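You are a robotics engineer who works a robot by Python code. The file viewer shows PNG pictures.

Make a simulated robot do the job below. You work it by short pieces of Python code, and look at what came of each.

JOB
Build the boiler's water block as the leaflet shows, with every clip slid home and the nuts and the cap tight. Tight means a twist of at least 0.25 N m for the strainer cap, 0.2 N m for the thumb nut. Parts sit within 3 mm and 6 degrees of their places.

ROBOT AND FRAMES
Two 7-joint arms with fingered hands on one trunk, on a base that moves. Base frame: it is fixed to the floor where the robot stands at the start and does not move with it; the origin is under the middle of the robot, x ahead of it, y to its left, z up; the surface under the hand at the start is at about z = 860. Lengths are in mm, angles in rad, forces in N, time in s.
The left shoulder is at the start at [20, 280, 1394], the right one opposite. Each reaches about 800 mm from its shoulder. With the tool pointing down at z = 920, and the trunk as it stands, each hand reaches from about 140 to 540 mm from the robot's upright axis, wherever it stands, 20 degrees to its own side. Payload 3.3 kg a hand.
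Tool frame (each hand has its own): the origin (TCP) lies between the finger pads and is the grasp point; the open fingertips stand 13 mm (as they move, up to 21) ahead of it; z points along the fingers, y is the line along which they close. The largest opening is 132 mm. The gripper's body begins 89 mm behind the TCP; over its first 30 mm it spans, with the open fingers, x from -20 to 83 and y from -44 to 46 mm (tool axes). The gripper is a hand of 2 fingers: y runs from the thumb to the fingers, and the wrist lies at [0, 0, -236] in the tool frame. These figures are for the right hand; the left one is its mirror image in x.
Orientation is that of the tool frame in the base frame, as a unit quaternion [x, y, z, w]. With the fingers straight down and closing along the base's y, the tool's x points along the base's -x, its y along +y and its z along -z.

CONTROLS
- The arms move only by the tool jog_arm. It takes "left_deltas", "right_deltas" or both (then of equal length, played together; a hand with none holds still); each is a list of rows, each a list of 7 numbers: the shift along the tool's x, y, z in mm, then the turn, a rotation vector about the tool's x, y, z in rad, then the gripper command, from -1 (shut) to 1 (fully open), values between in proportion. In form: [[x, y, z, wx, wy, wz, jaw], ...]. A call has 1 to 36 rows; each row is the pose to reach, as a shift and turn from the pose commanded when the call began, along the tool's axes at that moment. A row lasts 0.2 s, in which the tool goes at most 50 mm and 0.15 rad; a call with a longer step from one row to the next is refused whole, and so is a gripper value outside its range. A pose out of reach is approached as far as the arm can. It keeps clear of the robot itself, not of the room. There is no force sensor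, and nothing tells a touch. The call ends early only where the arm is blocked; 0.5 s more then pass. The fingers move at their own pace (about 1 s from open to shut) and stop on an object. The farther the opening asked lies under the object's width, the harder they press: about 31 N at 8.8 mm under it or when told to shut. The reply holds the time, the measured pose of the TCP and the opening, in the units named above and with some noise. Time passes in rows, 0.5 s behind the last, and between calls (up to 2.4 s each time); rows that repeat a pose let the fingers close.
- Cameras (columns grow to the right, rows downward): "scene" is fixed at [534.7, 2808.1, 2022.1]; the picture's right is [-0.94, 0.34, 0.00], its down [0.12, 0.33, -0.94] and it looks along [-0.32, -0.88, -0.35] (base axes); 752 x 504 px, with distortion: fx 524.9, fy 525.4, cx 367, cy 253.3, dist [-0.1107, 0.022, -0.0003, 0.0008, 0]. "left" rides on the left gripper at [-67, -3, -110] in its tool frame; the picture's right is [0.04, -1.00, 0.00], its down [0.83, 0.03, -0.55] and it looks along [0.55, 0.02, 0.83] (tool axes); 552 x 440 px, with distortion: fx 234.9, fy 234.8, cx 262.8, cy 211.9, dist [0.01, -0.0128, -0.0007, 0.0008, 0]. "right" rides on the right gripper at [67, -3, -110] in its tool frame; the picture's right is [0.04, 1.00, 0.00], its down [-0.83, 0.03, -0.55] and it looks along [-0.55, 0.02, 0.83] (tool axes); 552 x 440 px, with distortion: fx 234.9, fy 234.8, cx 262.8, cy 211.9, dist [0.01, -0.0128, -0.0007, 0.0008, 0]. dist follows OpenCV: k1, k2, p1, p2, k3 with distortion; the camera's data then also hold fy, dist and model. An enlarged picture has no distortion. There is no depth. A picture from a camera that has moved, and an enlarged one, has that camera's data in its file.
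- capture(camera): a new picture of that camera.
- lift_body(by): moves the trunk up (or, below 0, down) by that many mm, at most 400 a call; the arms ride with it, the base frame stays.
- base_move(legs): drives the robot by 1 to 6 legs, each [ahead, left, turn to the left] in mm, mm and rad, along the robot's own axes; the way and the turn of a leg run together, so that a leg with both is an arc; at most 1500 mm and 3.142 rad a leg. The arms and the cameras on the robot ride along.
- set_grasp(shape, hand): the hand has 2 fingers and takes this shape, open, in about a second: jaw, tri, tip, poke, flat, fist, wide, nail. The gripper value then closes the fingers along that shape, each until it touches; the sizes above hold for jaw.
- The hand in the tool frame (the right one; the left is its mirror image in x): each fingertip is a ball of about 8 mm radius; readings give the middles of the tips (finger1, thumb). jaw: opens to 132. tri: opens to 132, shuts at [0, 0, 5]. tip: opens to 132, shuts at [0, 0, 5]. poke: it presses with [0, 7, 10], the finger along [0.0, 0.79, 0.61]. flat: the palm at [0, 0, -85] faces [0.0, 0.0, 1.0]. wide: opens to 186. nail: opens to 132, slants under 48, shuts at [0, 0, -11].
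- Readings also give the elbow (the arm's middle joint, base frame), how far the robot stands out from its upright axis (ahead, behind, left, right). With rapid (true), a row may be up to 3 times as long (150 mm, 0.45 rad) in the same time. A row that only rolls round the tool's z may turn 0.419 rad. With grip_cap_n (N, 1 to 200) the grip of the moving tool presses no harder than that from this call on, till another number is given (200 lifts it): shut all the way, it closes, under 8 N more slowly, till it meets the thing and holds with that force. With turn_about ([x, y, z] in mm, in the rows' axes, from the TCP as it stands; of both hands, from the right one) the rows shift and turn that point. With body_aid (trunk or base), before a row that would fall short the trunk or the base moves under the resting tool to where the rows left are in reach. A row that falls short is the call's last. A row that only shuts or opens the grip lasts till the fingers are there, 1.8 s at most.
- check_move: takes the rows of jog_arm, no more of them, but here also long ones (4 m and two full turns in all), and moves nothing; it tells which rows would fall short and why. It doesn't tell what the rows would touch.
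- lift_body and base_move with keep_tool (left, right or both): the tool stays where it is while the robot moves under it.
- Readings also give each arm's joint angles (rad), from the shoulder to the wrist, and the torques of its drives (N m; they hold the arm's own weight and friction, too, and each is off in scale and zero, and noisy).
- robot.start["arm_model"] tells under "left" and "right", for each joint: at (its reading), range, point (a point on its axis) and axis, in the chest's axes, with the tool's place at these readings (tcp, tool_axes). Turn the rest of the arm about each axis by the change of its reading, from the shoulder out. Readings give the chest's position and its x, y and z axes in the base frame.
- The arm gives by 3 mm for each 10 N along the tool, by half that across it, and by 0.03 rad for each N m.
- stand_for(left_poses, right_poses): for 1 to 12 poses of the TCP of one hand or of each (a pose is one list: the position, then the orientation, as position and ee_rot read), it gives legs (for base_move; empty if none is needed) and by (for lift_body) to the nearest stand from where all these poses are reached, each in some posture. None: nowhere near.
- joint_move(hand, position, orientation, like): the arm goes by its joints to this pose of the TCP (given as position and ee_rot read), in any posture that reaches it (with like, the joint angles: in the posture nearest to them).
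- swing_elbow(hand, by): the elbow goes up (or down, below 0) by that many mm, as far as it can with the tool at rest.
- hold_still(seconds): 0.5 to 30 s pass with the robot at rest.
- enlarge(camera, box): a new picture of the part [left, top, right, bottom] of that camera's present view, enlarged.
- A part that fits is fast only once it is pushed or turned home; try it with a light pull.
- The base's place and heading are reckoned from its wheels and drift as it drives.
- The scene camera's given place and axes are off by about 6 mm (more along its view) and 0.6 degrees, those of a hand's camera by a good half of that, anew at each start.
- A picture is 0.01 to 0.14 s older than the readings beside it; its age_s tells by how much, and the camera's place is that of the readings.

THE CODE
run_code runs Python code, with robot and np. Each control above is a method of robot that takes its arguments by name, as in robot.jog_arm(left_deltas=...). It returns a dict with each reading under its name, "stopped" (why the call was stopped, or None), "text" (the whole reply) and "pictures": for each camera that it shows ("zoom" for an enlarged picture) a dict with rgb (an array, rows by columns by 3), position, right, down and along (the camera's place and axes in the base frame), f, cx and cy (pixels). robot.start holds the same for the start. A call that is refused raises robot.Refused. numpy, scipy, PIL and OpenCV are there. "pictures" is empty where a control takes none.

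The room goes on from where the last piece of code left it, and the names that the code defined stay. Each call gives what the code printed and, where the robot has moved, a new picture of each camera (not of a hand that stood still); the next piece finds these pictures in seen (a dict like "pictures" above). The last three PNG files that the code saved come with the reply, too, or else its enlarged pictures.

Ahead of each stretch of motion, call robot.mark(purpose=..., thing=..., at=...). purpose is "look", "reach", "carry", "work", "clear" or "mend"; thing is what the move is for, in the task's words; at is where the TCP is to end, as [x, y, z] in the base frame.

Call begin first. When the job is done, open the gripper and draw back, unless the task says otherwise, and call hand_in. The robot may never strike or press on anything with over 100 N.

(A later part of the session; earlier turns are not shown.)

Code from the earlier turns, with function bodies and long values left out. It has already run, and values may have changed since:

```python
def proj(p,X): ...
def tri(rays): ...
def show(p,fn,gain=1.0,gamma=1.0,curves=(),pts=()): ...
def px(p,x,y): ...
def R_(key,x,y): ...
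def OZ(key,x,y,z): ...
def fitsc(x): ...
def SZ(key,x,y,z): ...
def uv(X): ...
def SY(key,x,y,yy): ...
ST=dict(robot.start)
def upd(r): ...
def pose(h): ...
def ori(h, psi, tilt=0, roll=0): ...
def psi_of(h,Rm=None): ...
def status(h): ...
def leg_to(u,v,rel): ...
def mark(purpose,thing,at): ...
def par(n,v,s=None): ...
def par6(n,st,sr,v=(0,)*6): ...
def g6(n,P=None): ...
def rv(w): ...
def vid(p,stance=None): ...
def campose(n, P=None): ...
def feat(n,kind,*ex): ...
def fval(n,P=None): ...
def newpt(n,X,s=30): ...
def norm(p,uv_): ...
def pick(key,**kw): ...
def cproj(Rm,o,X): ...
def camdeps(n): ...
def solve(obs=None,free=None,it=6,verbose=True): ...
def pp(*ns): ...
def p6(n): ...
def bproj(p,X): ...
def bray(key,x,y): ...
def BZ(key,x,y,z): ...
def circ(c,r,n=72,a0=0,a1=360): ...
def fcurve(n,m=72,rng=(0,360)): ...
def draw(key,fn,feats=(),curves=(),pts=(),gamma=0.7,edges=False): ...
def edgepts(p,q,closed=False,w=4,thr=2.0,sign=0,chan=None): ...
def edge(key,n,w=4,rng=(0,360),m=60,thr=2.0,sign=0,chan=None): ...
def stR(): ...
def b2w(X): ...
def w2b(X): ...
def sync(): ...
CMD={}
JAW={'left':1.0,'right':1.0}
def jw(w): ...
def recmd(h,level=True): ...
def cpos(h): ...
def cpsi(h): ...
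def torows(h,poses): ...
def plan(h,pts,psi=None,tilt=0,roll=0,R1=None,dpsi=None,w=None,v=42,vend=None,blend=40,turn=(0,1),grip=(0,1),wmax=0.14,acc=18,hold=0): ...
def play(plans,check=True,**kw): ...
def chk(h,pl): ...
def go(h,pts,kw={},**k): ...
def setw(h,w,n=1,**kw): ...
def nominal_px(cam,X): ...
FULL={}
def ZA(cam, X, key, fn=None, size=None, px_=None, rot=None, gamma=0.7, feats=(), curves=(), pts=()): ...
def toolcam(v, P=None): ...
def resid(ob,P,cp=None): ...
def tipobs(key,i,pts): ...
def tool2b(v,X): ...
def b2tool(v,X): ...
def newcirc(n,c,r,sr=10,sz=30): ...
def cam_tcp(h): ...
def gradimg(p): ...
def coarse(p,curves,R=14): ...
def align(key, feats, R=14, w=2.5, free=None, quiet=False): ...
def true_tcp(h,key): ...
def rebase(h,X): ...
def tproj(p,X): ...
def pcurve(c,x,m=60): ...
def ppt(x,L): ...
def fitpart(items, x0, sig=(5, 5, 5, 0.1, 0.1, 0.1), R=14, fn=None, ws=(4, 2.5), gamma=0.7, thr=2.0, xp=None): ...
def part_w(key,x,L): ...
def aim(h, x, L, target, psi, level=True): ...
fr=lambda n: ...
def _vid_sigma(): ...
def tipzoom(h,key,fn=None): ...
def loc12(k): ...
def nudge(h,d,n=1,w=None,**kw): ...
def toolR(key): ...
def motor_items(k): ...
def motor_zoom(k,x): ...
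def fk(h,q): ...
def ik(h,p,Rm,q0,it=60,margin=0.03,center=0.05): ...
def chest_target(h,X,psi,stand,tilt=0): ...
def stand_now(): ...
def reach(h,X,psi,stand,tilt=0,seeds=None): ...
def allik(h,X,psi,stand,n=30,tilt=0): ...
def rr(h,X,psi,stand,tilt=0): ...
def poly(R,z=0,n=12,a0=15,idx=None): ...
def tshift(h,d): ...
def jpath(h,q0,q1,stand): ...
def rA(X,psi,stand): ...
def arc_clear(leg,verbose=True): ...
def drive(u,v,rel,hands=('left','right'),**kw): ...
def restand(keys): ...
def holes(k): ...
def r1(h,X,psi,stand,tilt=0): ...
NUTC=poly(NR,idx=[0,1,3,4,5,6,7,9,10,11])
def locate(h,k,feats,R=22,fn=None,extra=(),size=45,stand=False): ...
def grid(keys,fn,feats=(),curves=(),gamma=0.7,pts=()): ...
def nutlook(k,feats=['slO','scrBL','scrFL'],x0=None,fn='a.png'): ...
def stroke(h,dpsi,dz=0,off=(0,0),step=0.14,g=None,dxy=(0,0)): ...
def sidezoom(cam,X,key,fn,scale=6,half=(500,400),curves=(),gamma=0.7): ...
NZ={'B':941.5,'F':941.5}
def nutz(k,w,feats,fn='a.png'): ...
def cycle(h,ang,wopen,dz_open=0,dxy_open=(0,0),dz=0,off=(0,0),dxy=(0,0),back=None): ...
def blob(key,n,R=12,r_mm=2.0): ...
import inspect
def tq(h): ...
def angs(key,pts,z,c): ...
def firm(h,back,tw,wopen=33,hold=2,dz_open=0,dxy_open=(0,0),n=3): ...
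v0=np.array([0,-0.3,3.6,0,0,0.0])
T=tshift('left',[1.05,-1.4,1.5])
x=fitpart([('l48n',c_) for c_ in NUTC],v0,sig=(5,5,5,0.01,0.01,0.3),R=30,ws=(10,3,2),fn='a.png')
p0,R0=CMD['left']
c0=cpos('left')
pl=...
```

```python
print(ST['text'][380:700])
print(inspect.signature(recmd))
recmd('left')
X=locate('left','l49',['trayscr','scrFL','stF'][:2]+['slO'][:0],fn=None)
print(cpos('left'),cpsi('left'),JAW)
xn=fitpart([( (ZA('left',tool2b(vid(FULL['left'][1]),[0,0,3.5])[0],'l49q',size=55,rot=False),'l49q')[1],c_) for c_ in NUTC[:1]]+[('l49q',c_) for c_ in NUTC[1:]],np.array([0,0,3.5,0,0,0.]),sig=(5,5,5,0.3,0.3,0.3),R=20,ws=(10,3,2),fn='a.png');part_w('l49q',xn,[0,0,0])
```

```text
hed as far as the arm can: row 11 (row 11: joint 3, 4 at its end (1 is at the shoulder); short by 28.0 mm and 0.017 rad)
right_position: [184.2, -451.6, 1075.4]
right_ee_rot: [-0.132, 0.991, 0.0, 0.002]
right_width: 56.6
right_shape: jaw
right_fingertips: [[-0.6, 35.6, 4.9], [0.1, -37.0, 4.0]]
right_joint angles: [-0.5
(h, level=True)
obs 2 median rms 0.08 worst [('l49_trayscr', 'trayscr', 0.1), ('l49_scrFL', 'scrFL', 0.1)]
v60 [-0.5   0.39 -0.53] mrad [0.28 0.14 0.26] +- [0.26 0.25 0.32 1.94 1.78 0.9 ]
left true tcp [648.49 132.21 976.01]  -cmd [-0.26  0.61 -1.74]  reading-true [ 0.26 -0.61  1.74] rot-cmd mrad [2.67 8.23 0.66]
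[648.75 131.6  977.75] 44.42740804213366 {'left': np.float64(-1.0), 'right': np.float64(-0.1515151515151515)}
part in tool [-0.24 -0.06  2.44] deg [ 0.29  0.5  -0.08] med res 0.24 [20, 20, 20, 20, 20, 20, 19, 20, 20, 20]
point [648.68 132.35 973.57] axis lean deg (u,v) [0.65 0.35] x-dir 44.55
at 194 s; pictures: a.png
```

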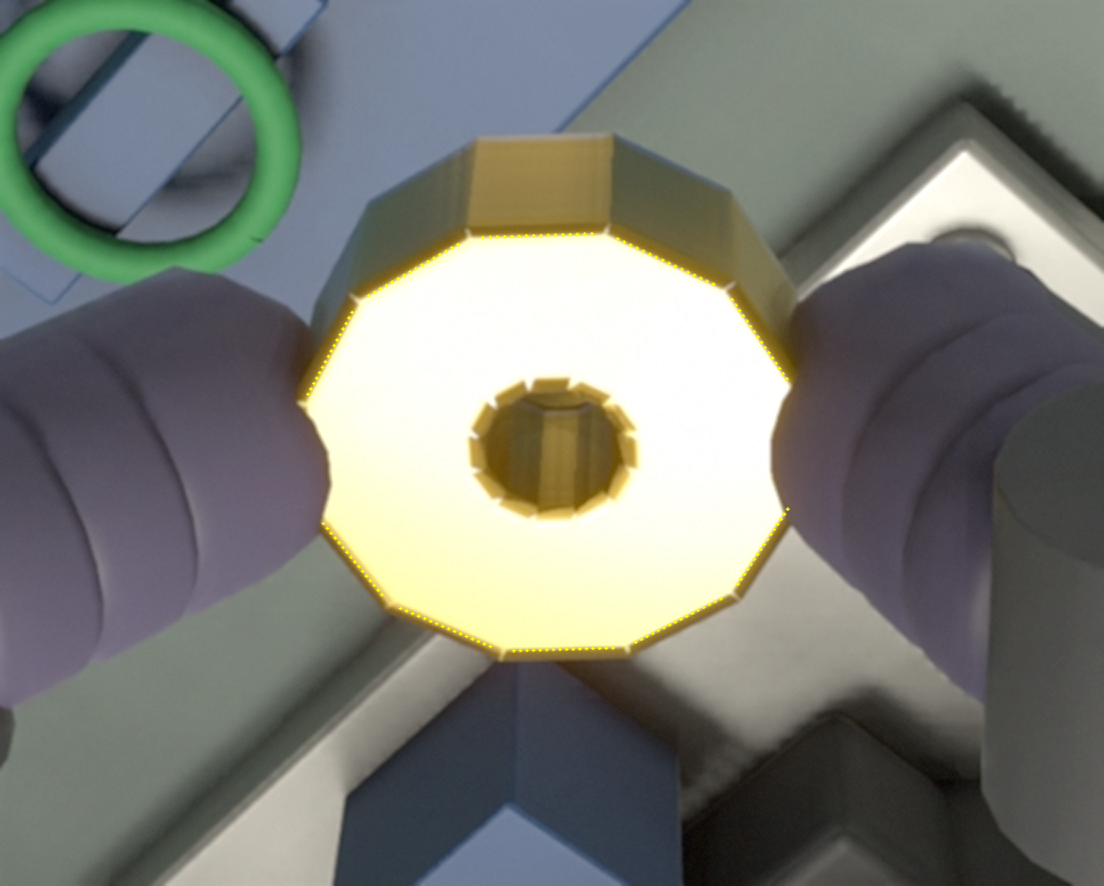

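```python
rebase('left',X)
pl=plan('left',[[662,100,1010],[640,40,1036],[570,-5,1036],[500,0,1036],[497,3,1025]],psi=45,v=36)
print(len(pl));rr=chk('left',pl);print(type(rr), rr if rr is None else list(rr.keys()) if hasattr(rr,'keys') else rr)
pl2=plan('left',[[662,100,1010],[640,40,1036],[570,-5,1036],[500,0,1036],[497,3,1025],[498,5,945]],psi=45,v=36);chk('left',pl2)
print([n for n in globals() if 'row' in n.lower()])
```

```text
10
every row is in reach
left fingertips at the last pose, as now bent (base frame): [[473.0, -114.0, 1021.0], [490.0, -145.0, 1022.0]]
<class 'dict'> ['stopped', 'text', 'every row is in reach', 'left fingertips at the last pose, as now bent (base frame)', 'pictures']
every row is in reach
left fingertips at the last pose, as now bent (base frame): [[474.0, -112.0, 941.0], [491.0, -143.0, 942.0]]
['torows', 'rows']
at 194 s; pictures: scene
```

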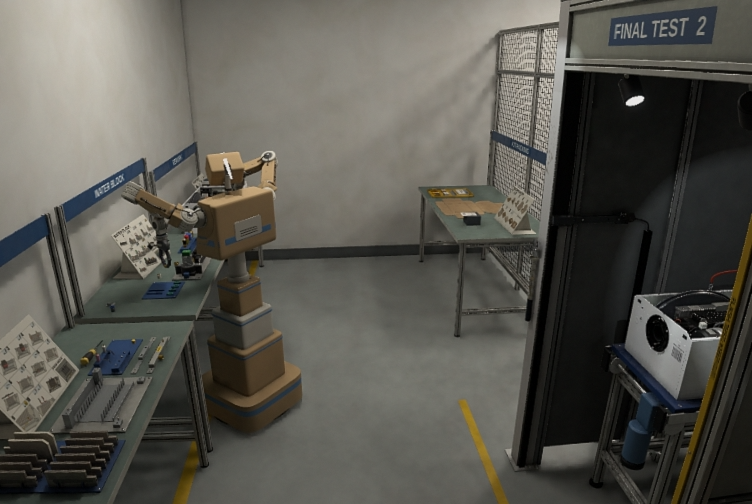

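```python
import io,contextlib
def pre(h,pl):
    with contextlib.redirect_stdout(io.StringIO()): rr=chk(h,pl)
    ok='every row is in reach' in rr['text'];k=[k for k in rr if 'fingertips at the last' in k]
    tip=w2b(np.mean(rr[k[0]],0)) if k else None
    if not ok: print(rr['text'])
    return ok,tip
def sp(plans,**kw):
    for h,pl in plans.items():
        ok,tip=pre(h,pl)
        if not ok: raise Exception('not in reach')
    return play(plans,**kw)
pl=plan('left',[[662,100,1010],[640,40,1036],[570,-5,1036],[498,0,1036],[497,3,1010],[498,5,974]],psi=45,v=36,blend=25)
ok,tip=pre('left',pl);print(ok,tip,[w2b(p[0]).round().tolist() for p in pl])
if ok and np.hypot(tip[0]-498,tip[1]-5)<4:
    mark('carry','second thumb nut to the front stud',[498,5,945])
    r=play({'left':pl},grip_cap_n=8)
    ZA('left',[498,5,945],'l50n','a.png',size=70,rot=False,feats=['stF'])
```

```text
True [498.82   2.43 970.59] [[651.0, 126.0, 982.0], [658.0, 108.0, 1001.0], [654.0, 78.0, 1019.0], [641.0, 47.0, 1032.0], [615.0, 24.0, 1036.0], [584.0, 5.0, 1036.0], [550.0, -3.0, 1036.0], [514.0, -1.0, 1035.0], [497.0, 3.0, 1010.0], [498.0, 5.0, 983.0], [498.0, 5.0, 974.0]]
left uvz [497.46   3.18 973.7 ] psi 45.12 lean(mrad) [-4.07  6.89] w 20.8 tips [[0.6, 18.4, 4.9], [0.4, -17.9, 3.3]]
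   q [2.08, -0.005, -1.967, 2.353, -0.948, 0.103, 0.623] tau [9.55, 2.63, 3.65, 0.08, -0.03, -0.09, -0.01] elbow [ 648.   77. 1394.] chest z 1262.8 t 196.5
   meas-cmd [-0.54 -1.82 -0.3 ] rot mrad [6.89 4.06 2.11] rows 11
at 197 s; pictures: scene, left, a.png
```

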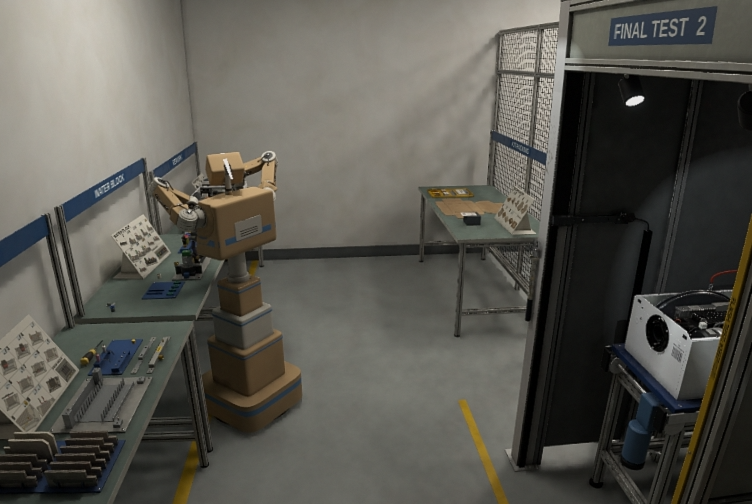

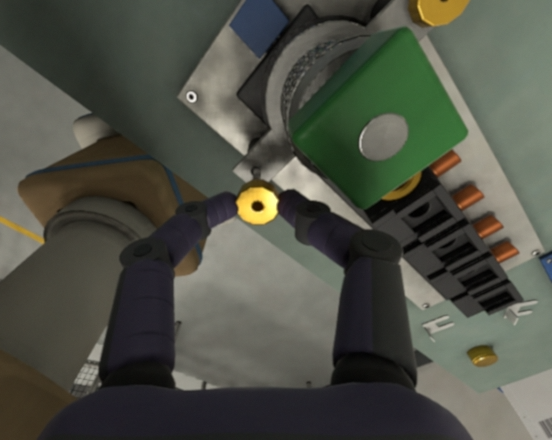

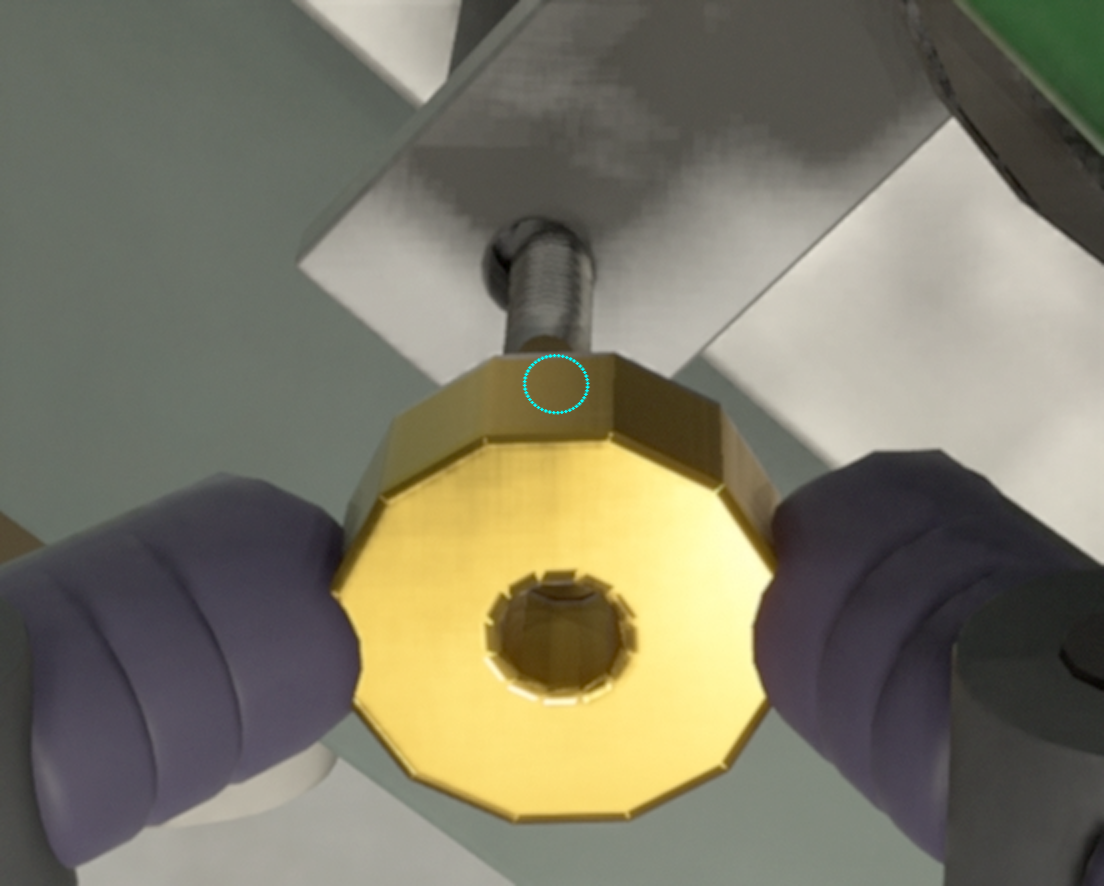

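```python
X=locate('left','l50',['scrFL','scrFR','scrBR'],fn='b.png',extra=['l50n'])
ZA('left',tool2b(vid(FULL['left'][1]),[0,0,2.5])[0],'l50q',size=55,rot=False)
xn=fitpart([('l50q',c_) for c_ in NUTC],xn,sig=(1,1,1,0.05,0.05,0.05),R=0,ws=(4,2.5),fn='c.png');part_w('l50q',xn,[0,0,0]);part_w('l50q',xn,[0,0,12])
S_=fval('studF');print(S_)
draw('l50n','a.png',feats=['stF'],curves=[circ([S_[0],S_[1],924.6],3,40)])
```

```text
obs 3 median rms 0.22 worst [('l50_scrBR', 'scrBR', 0.3), ('l50_scrFR', 'scrFR', 0.2), ('l50_scrFL', 'scrFL', 0.2)]
v61 [-0.85 -1.18  0.46] mrad [-0.98  0.19  2.7 ] +- [0.19 0.28 0.48 1.51 1.3  0.53]
left true tcp [498.72   3.46 973.59]  -cmd [ 0.72 -1.54 -0.41]  reading-true [-1.26 -0.28  0.11] rot-cmd mrad [6.39 3.23 2.35]
part in tool [-0.3  -0.22  2.42] deg [-0.01  0.75  0.05] med res 0.28 [20, 20, 20, 20, 20, 20, 18, 20, 20, 20]
point [499.08   3.53 971.17] axis lean deg (u,v) [0.74 0.11] x-dir 45.09
point [499.23   3.55 983.17] axis lean deg (u,v) [0.74 0.11] x-dir 45.09
[498.     5.   937.11]
at 197 s; pictures: b.png, c.png, a.png
```

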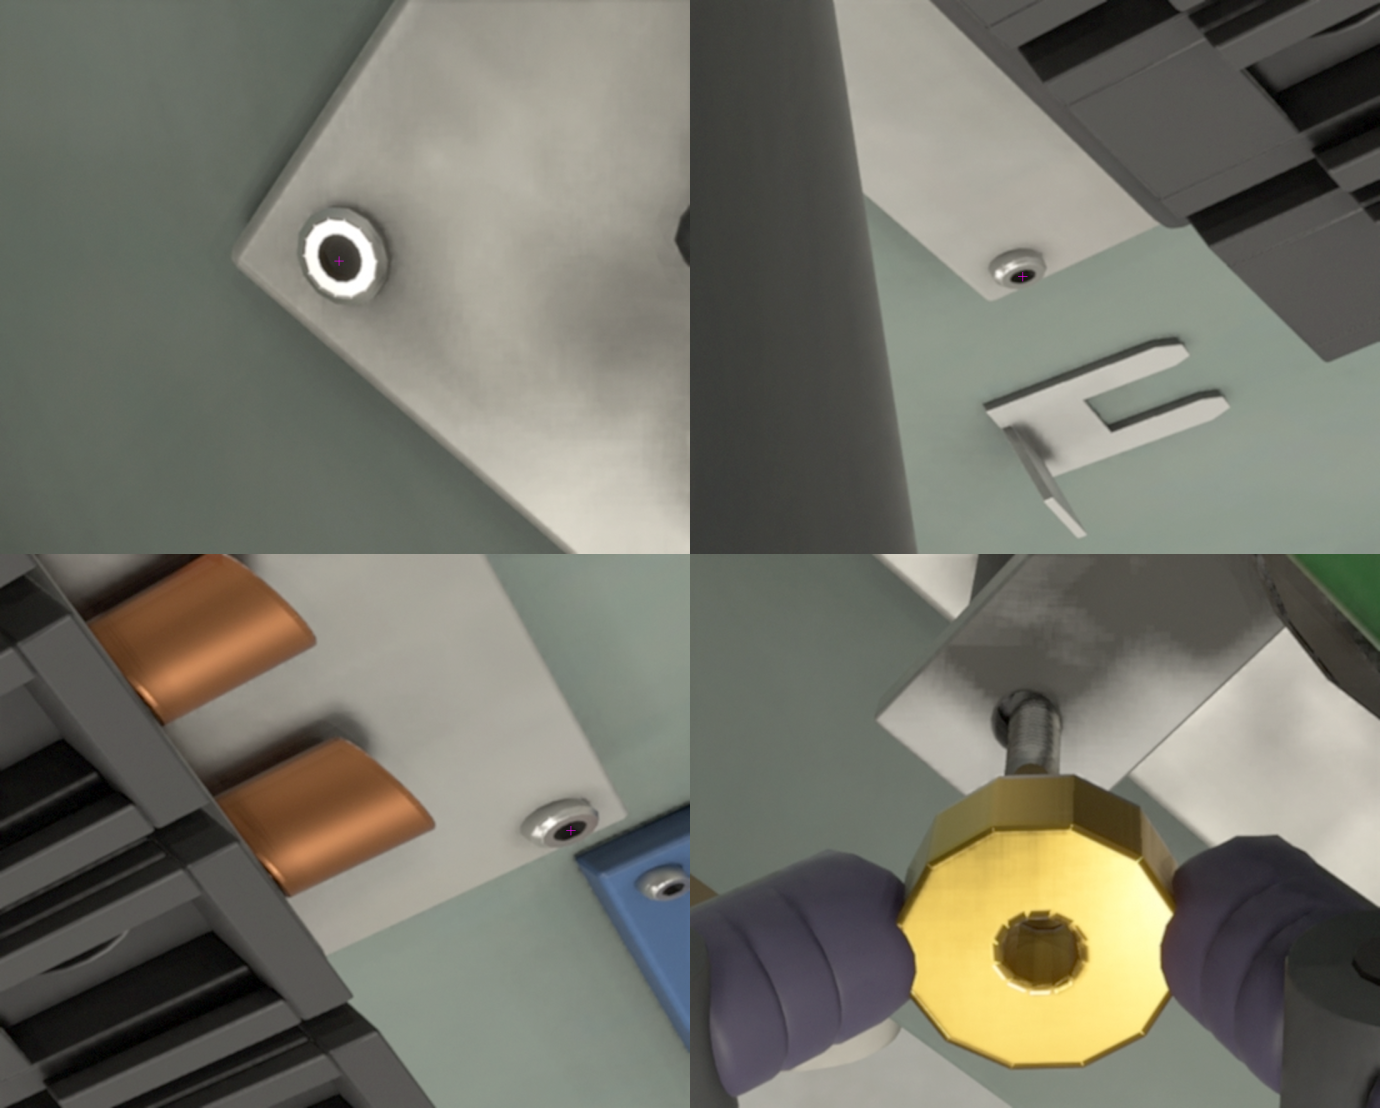

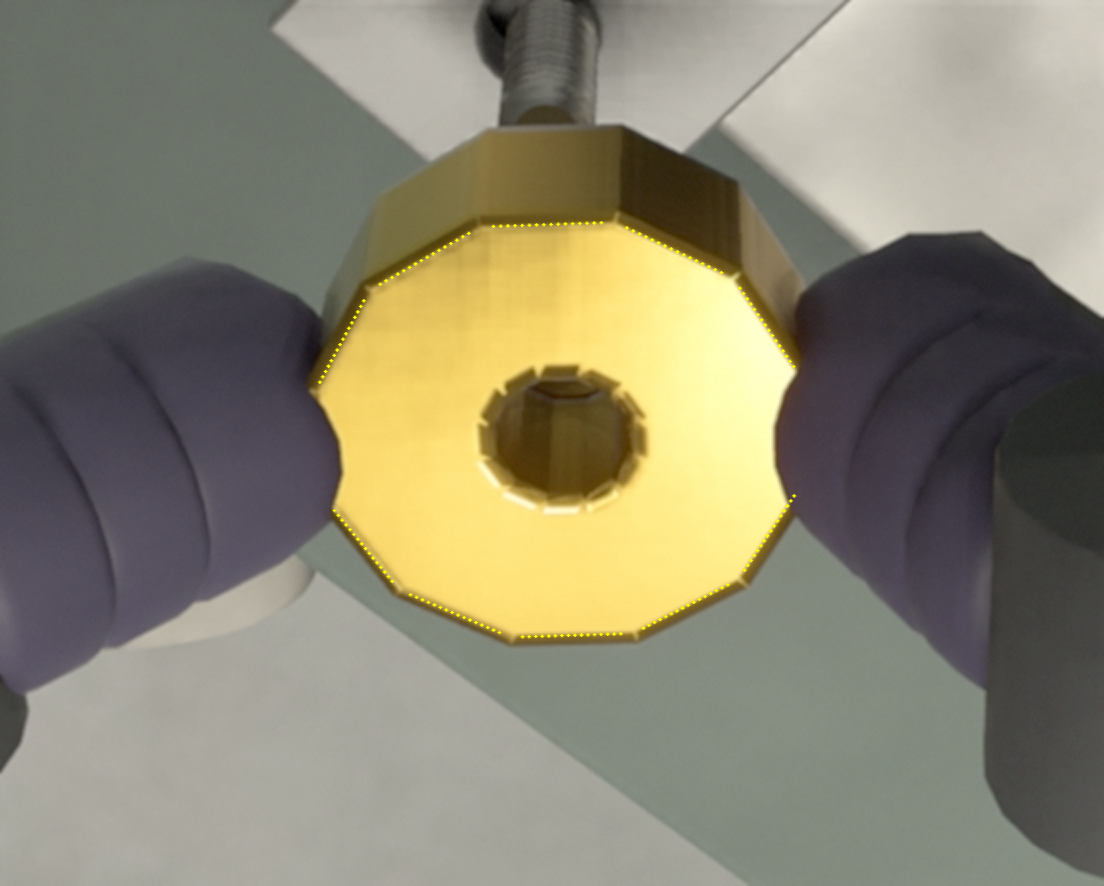

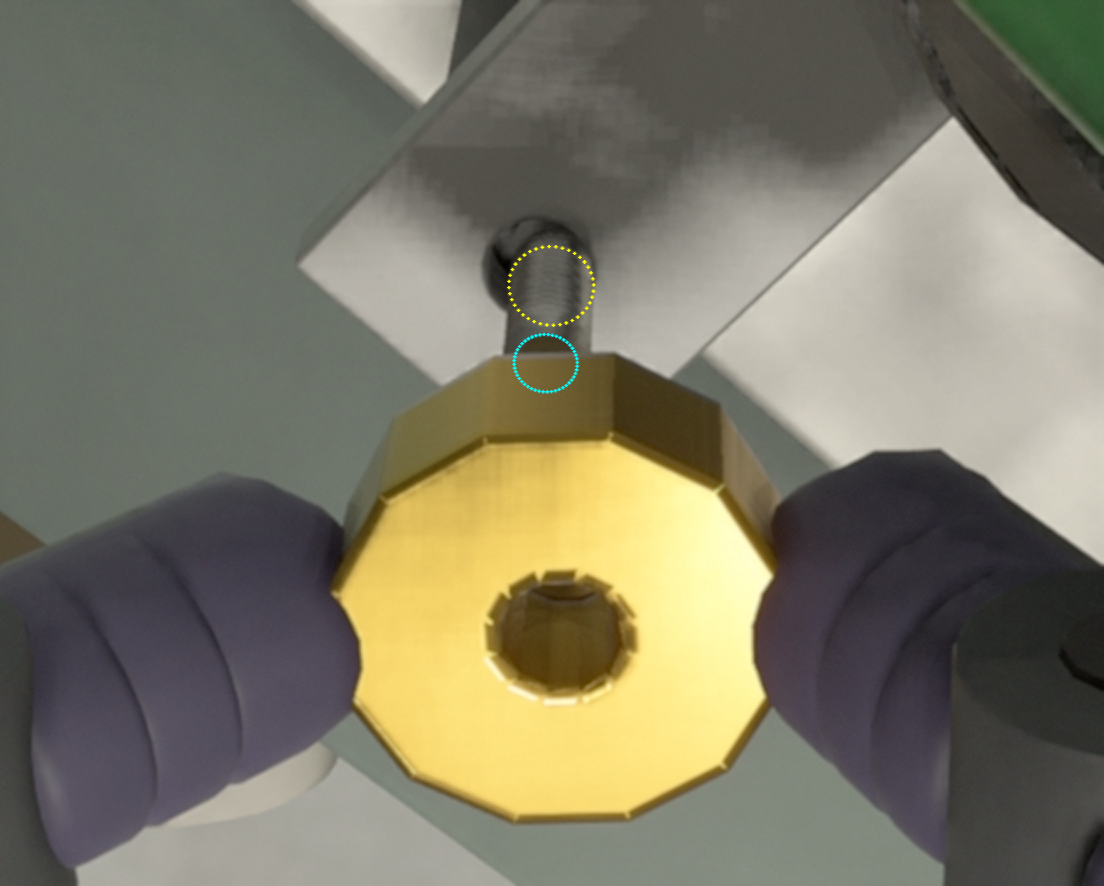

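```python
rebase('left',X)
T=X+np.array([-0.95,1.5,-20.3])
r=sp({'left':plan('left',[T+[0,0,8],T],psi=45,v=10)},grip_cap_n=8)
X=locate('left','l51',['scrFL','scrFR','scrBR'][:2])
ZA('left',tool2b(vid(FULL['left'][1]),[0,0,2.5])[0],'l51q',size=55,rot=False)
xn=fitpart([('l51q',c_) for c_ in NUTC],xn,sig=(1,1,1,0.05,0.05,0.05),R=0,ws=(4,2.5),fn='c.png');part_w('l51q',xn,[0,0,-12])
```

```text
left uvz [495.83   3.04 954.9 ] psi 45.12 lean(mrad) [-4.77  4.15] w 20.8 tips [[0.6, 18.4, 4.9], [0.4, -17.9, 3.3]]
   q [2.023, -0.035, -2.007, 2.337, -0.948, 0.035, 0.618] tau [9.67, 2.05, 3.67, 0.23, -0.06, -0.04, -0.02] elbow [ 650.   65. 1376.] chest z 1262.8 t 197.8
   meas-cmd [-1.94 -1.92  1.61] rot mrad [4.15 4.77 2.12] rows 4
obs 2 median rms 0.13 worst [('l51_scrFR', 'scrFR', 0.2), ('l51_scrFL', 'scrFL', 0.1)]
v62 [ 0.37  0.36 -0.28] mrad [ 1.12 -0.44  1.92] +- [0.2  0.26 0.49 1.57 1.95 0.67]
left true tcp [497.     3.77 954.33]  -cmd [-0.76 -1.19  1.04]  reading-true [-1.18 -0.73  0.57] rot-cmd mrad [5.81 4.19 1.88]
part in tool [-0.21 -0.22  2.47] deg [-0.04 -0.16  0.12] med res 0.25 [20, 20, 20, 20, 20, 20, 18, 20, 20, 20]
point [497.26   3.89 939.86] axis lean deg (u,v) [ 0.18 -0.52] x-dir 44.99
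at 198 s; pictures: scene, left, c.png
```

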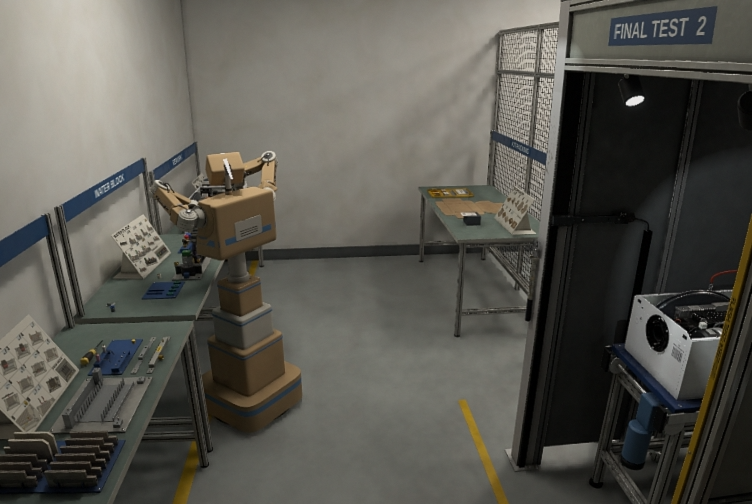

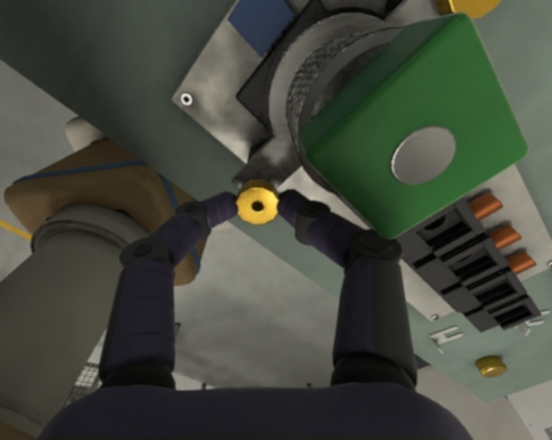

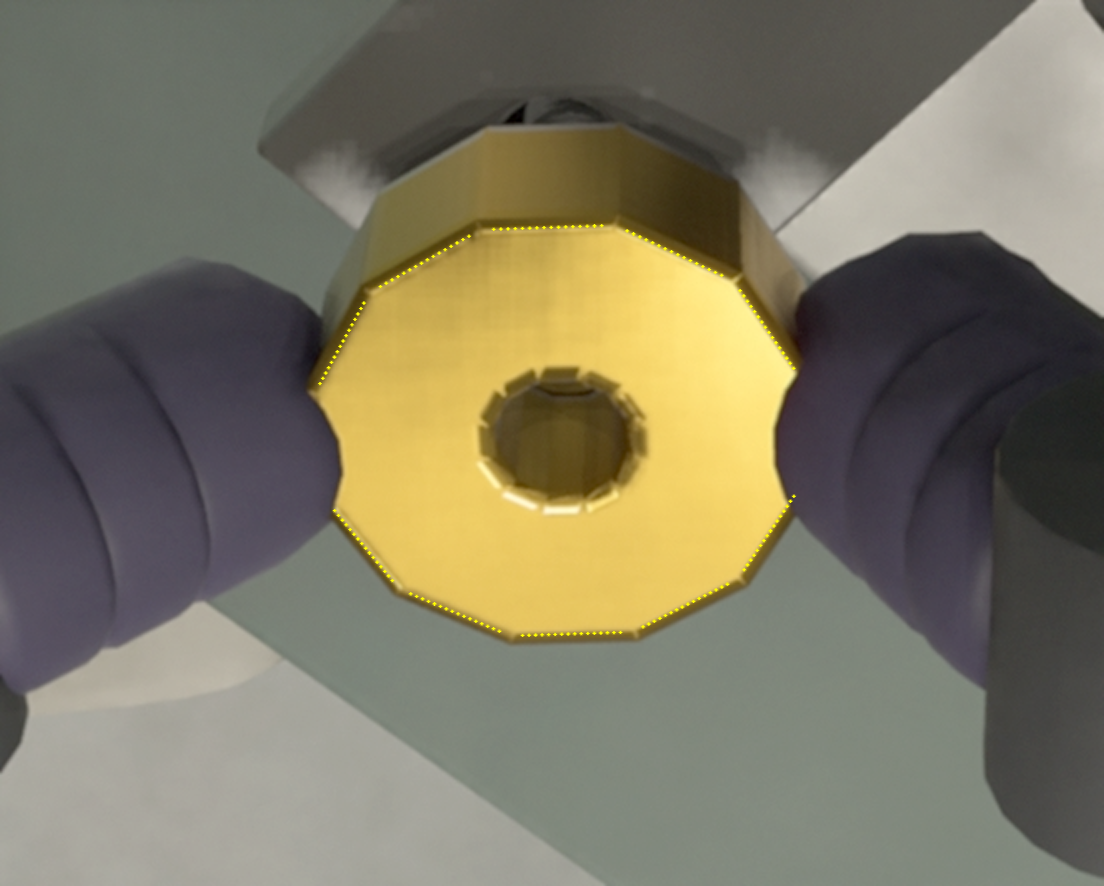

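```python
rebase('left',X)
p0,R0=CMD['left'];b=X+np.array([0.74,1.11,0])
pl=[(b2w(b+[0,0,dz]),R0,-1) for dz in(-1.2,-2.6,-4.8,-7.5,-10.2)]
r=sp({'left':pl},grip_cap_n=8)
X=locate('left','l52',['scrFL','scrFR'])
ZA('left',tool2b(vid(FULL['left'][1]),[0,0,2.5])[0],'l52q',size=55,rot=False)
xn=fitpart([('l52q',c_) for c_ in NUTC],xn,sig=(2,2,2,0.2,0.2,0.1),R=0,ws=(10,4,2.5),fn='c.png');part_w('l52q',xn,[0,0,0])
```

```text
left uvz [497.1    4.04 944.7 ] psi 45.12 lean(mrad) [-4.77  4.15] w 20.7 tips [[0.6, 18.4, 4.9], [0.4, -17.9, 3.3]]
   q [1.991, -0.042, -2.033, 2.328, -0.948, 0.0, 0.607] tau [9.01, 1.89, 3.19, 0.76, -0.06, 0.01, -0.02] elbow [ 652.   65. 1368.] chest z 1262.9 t 199.0
   meas-cmd [-0.64 -0.84  0.57] rot mrad [4.15 4.77 2.12] rows 5
obs 2 median rms 0.06 worst [('l52_scrFR', 'scrFR', 0.1), ('l52_scrFL', 'scrFL', 0.0)]
v63 [-0.18  0.09 -0.59] mrad [ 1.08 -0.24  0.18] +- [0.19 0.25 0.49 1.56 1.95 0.69]
left true tcp [498.1    5.36 944.04]  -cmd [ 0.36  0.48 -0.09]  reading-true [-1.   -1.32  0.65] rot-cmd mrad [4.81 4.16 1.95]
part in tool [-0.46 -0.29  2.06] deg [-0.35 -0.16 -0.01] med res 0.26 [20, 20, 20, 20, 20, 20, 18, 20, 20, 20]
point [498.62   5.49 941.98] axis lean deg (u,v) [ 0.4  -0.68] x-dir 45.12
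at 199 s; pictures: scene, left, c.png
```

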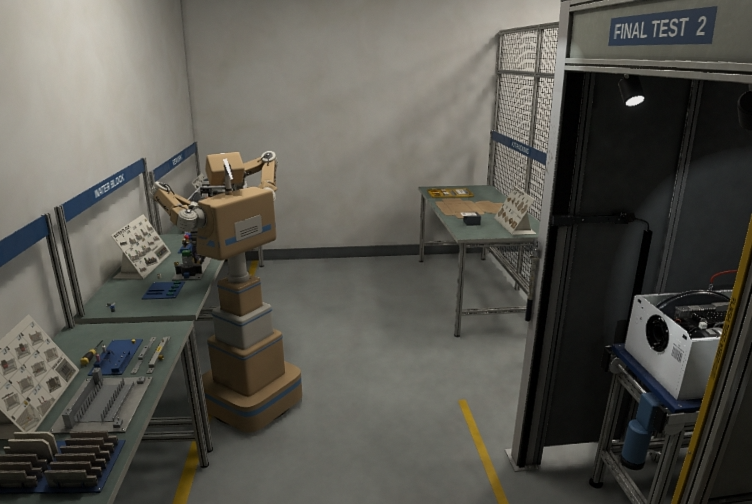

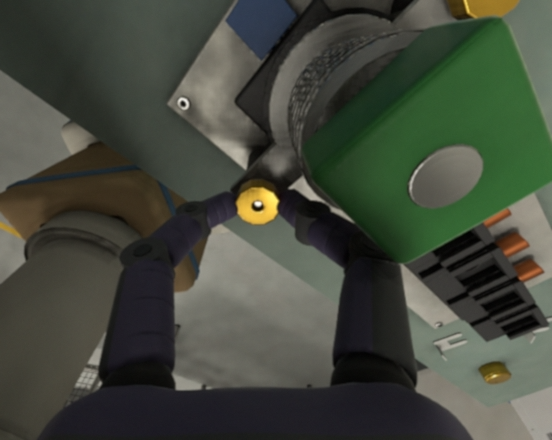

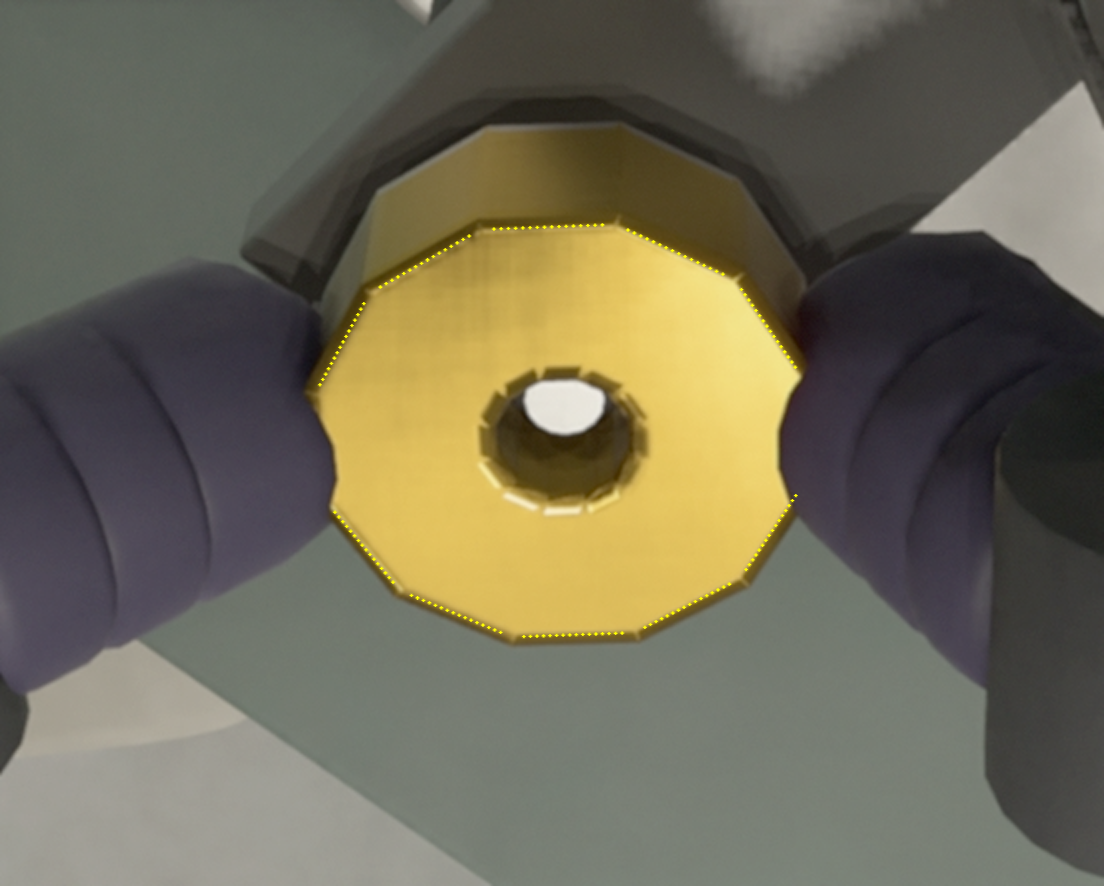

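```python
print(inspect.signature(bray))
o,d=bray('s49m',328,393)[:2] if True else None
print(o,d)
t=(179-o[1])/d[1];print(o+t*d)
ZA('scene',[520,5,1010],'s52','a.png',size=220)
```

```text
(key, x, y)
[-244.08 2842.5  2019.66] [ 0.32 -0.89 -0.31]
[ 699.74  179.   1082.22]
at 199 s; pictures: a.png
```

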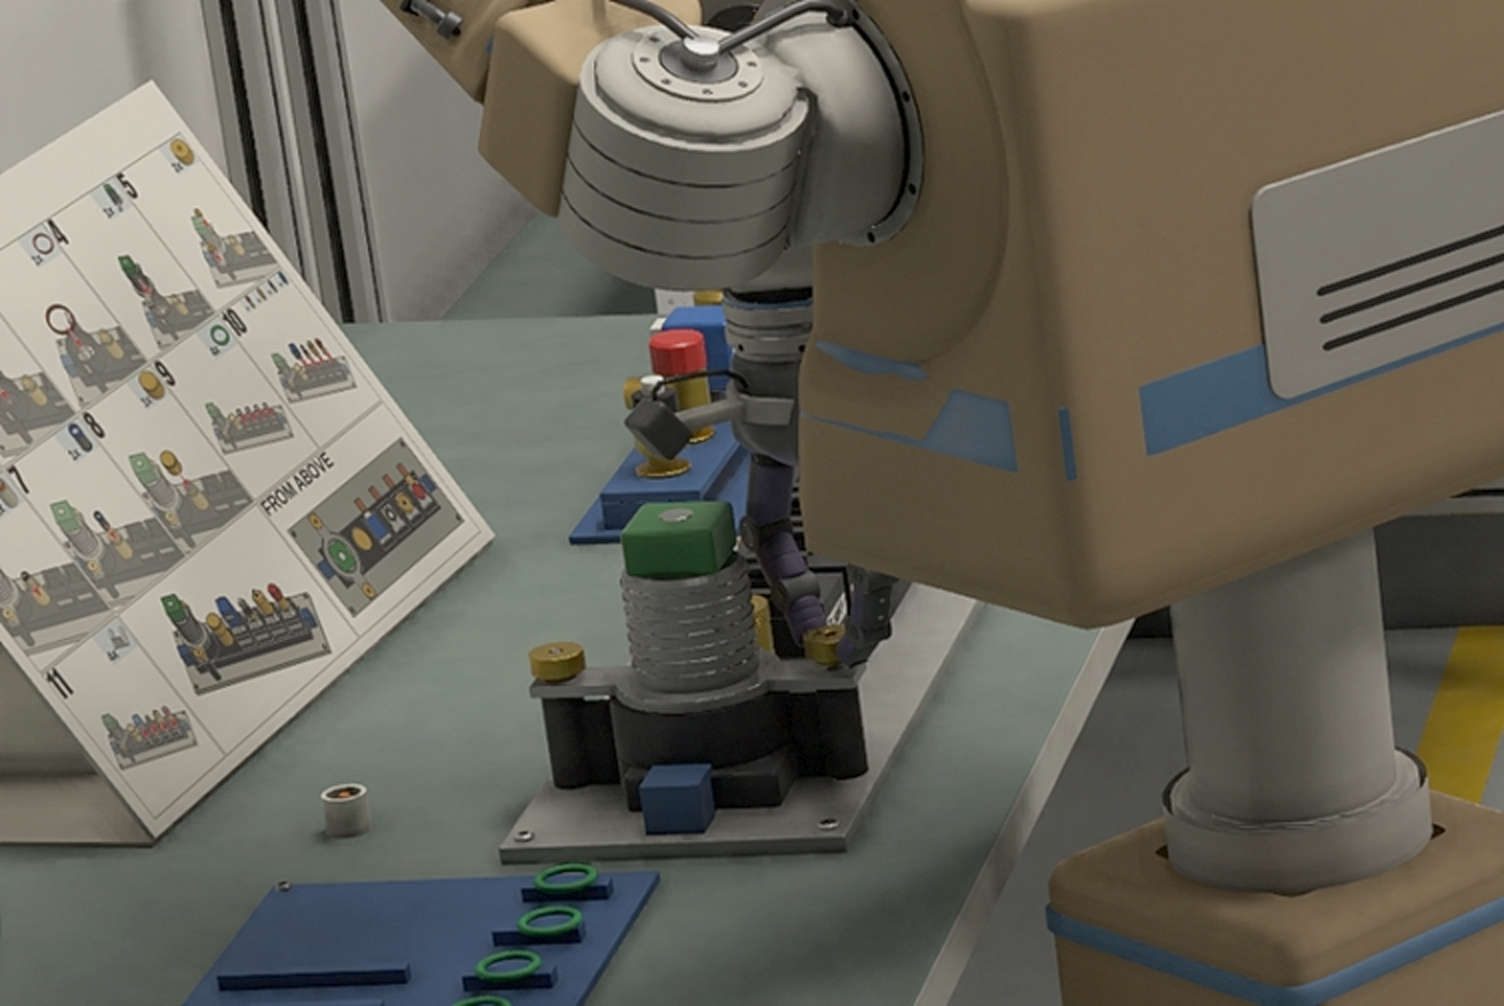

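```python
rebase('left',X)
mark('work','thumb nut on the front stud',[498,5,942])
r=sp({'left':stroke('left',-90,-1.4,dxy=(-0.2,-0.3))},grip_cap_n=10)
NZ['F']=941.2
ZA('left',[498,5,941],'l53n','a.png',size=55,rot=False,feats=['stF'])
```

```text
left uvz [497.69   4.52 943.6 ] psi 315.12 lean(mrad) [-1.88  8.74] w 20.8 tips [[0.6, 18.4, 4.9], [0.4, -17.9, 3.3]]
   q [2.018, -0.058, -2.059, 2.325, -0.909, 0.007, -0.962] tau [9.7, 1.4, 3.48, -1.17, -0.22, -0.7, -0.02] elbow [ 642.   63. 1373.] chest z 1263.1 t 201.9
   meas-cmd [-0.22 -0.54  0.95] rot mrad [8.75 1.87 2.14] rows 13
at 202 s; pictures: scene, left, a.png
```

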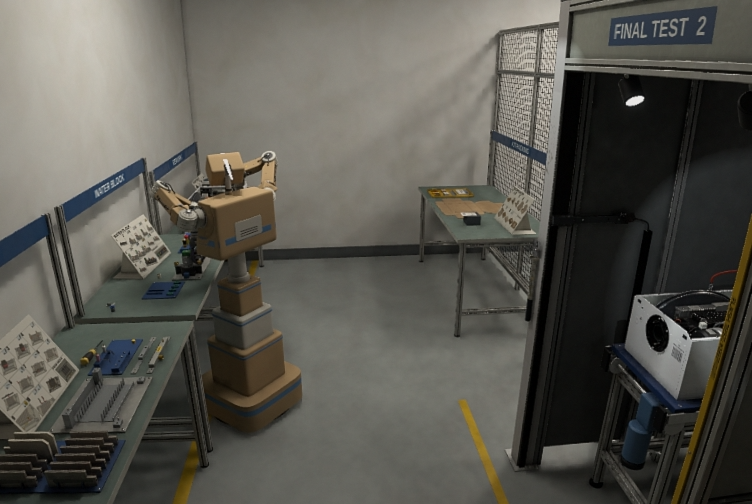

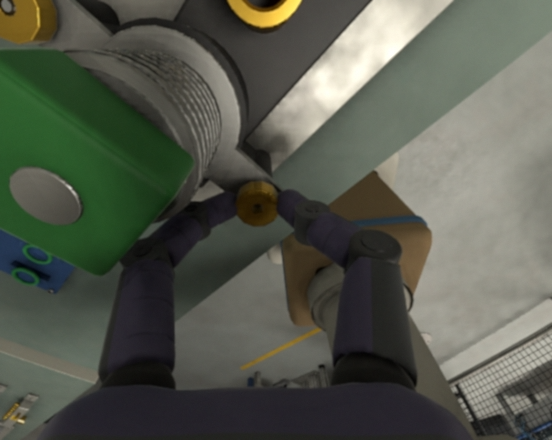

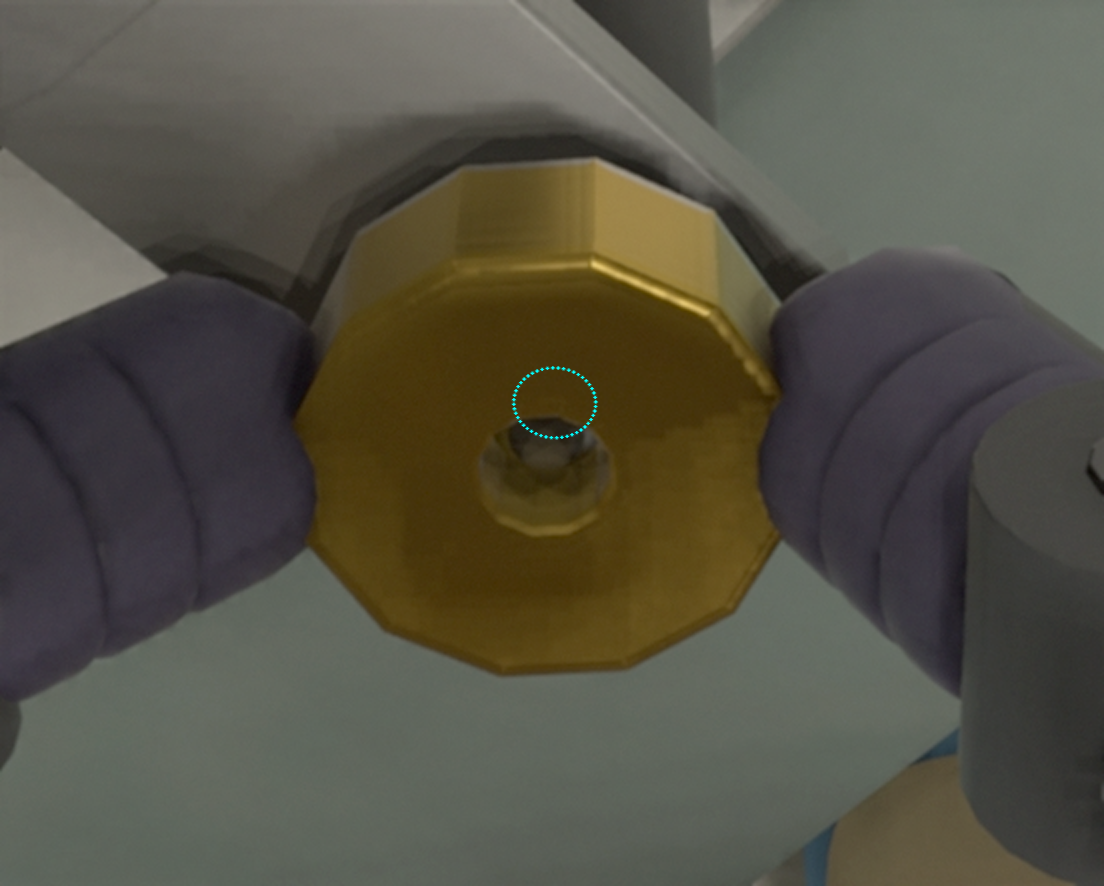

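```python
for i in range(4):
    r=sp({'left':cycle('left',90,33,dz=-0.25)},grip_cap_n=18)
    print('stroke',i,'psi %.1f'%psi_of('left'),'w',ST['left_width'],'tau7',tq('left'),'t',ST['t'],ST['stopped'])
    ZA('left',tool2b(vid(FULL['left'][1]),[0,0,2])[0] if False else [498,5,941],'l54n%d'%i,size=55,rot=False)
    if abs(tq('left'))>0.15 or ST['stopped']: break
grid(['l54n%d'%i for i in range(4)],'a.png',gamma=0.5)
```

```text
left uvz [498.66   5.11 941.4 ] psi 314.87 lean(mrad) [-4.8   5.38] w 21.3 tips [[0.6, 18.4, 4.9], [0.4, -17.6, 4.4]]
   q [2.023, -0.063, -2.075, 2.327, -0.888, -0.003, -0.965] tau [10.1, 2.93, 3.6, -0.97, -0.3, -0.66, -0.06] elbow [ 641.   62. 1375.] chest z 1263.0 t 208.2
   meas-cmd [ 0.76  0.06 -1.  ] rot mrad [ 5.37  4.81 -2.32] rows 23
stroke 0 psi 314.9 w 21.3 tau7 -0.06 t 208.2 None
left uvz [498.91   4.98 941.7 ] psi 315.12 lean(mrad) [-6.75  5.87] w 21.2 tips [[0.6, 18.4, 4.9], [0.4, -17.6, 4.4]]
   q [2.012, -0.061, -2.073, 2.321, -0.897, -0.003, -0.967] tau [11.14, 2.95, 4.26, -0.65, -0.31, -0.83, -0.07] elbow [ 643.   63. 1374.] chest z 1264.8 t 214.8
   meas-cmd [ 1.01 -0.08 -0.45] rot mrad [5.87 6.74 2.15] rows 23
stroke 1 psi 315.1 w 21.2 tau7 -0.07 t 214.8 None
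left uvz [498.34   5.86 940.1 ] psi 314.87 lean(mrad) [0.5  1.94] w 23.1 tips [[-0.1, 18.5, 4.4], [0.1, -17.4, 3.7]]
   q [2.012, -0.065, -2.072, 2.325, -0.902, -0.009, -0.962] tau [10.73, 2.51, 3.9, -1.56, -0.29, -1.25, -0.05] elbow [ 644.   59. 1373.] chest z 1264.9 t 221.3
   meas-cmd [ 0.44  0.8  -1.79] rot mrad [ 1.94 -0.5  -2.32] rows 23
stroke 2 psi 314.9 w 23.1 tau7 -0.05 t 221.3 None
left uvz [498.11   5.58 940.5 ] psi 314.87 lean(mrad) [-4.3   7.31] w 21.6 tips [[0.1, 18.1, 6.1], [0.1, -17.4, 3.7]]
   q [2.014, -0.066, -2.079, 2.321, -0.892, -0.007, -0.967] tau [10.38, 2.0, 4.13, -1.17, -0.17, -0.62, -0.02] elbow [ 645.   58. 1375.] chest z 1264.1 t 227.9
   meas-cmd [ 0.21  0.52 -1.14] rot mrad [ 7.31  4.31 -2.32] rows 23
stroke 3 psi 314.9 w 21.6 tau7 -0.02 t 227.9 None
at 228 s; pictures: scene, a.png
```

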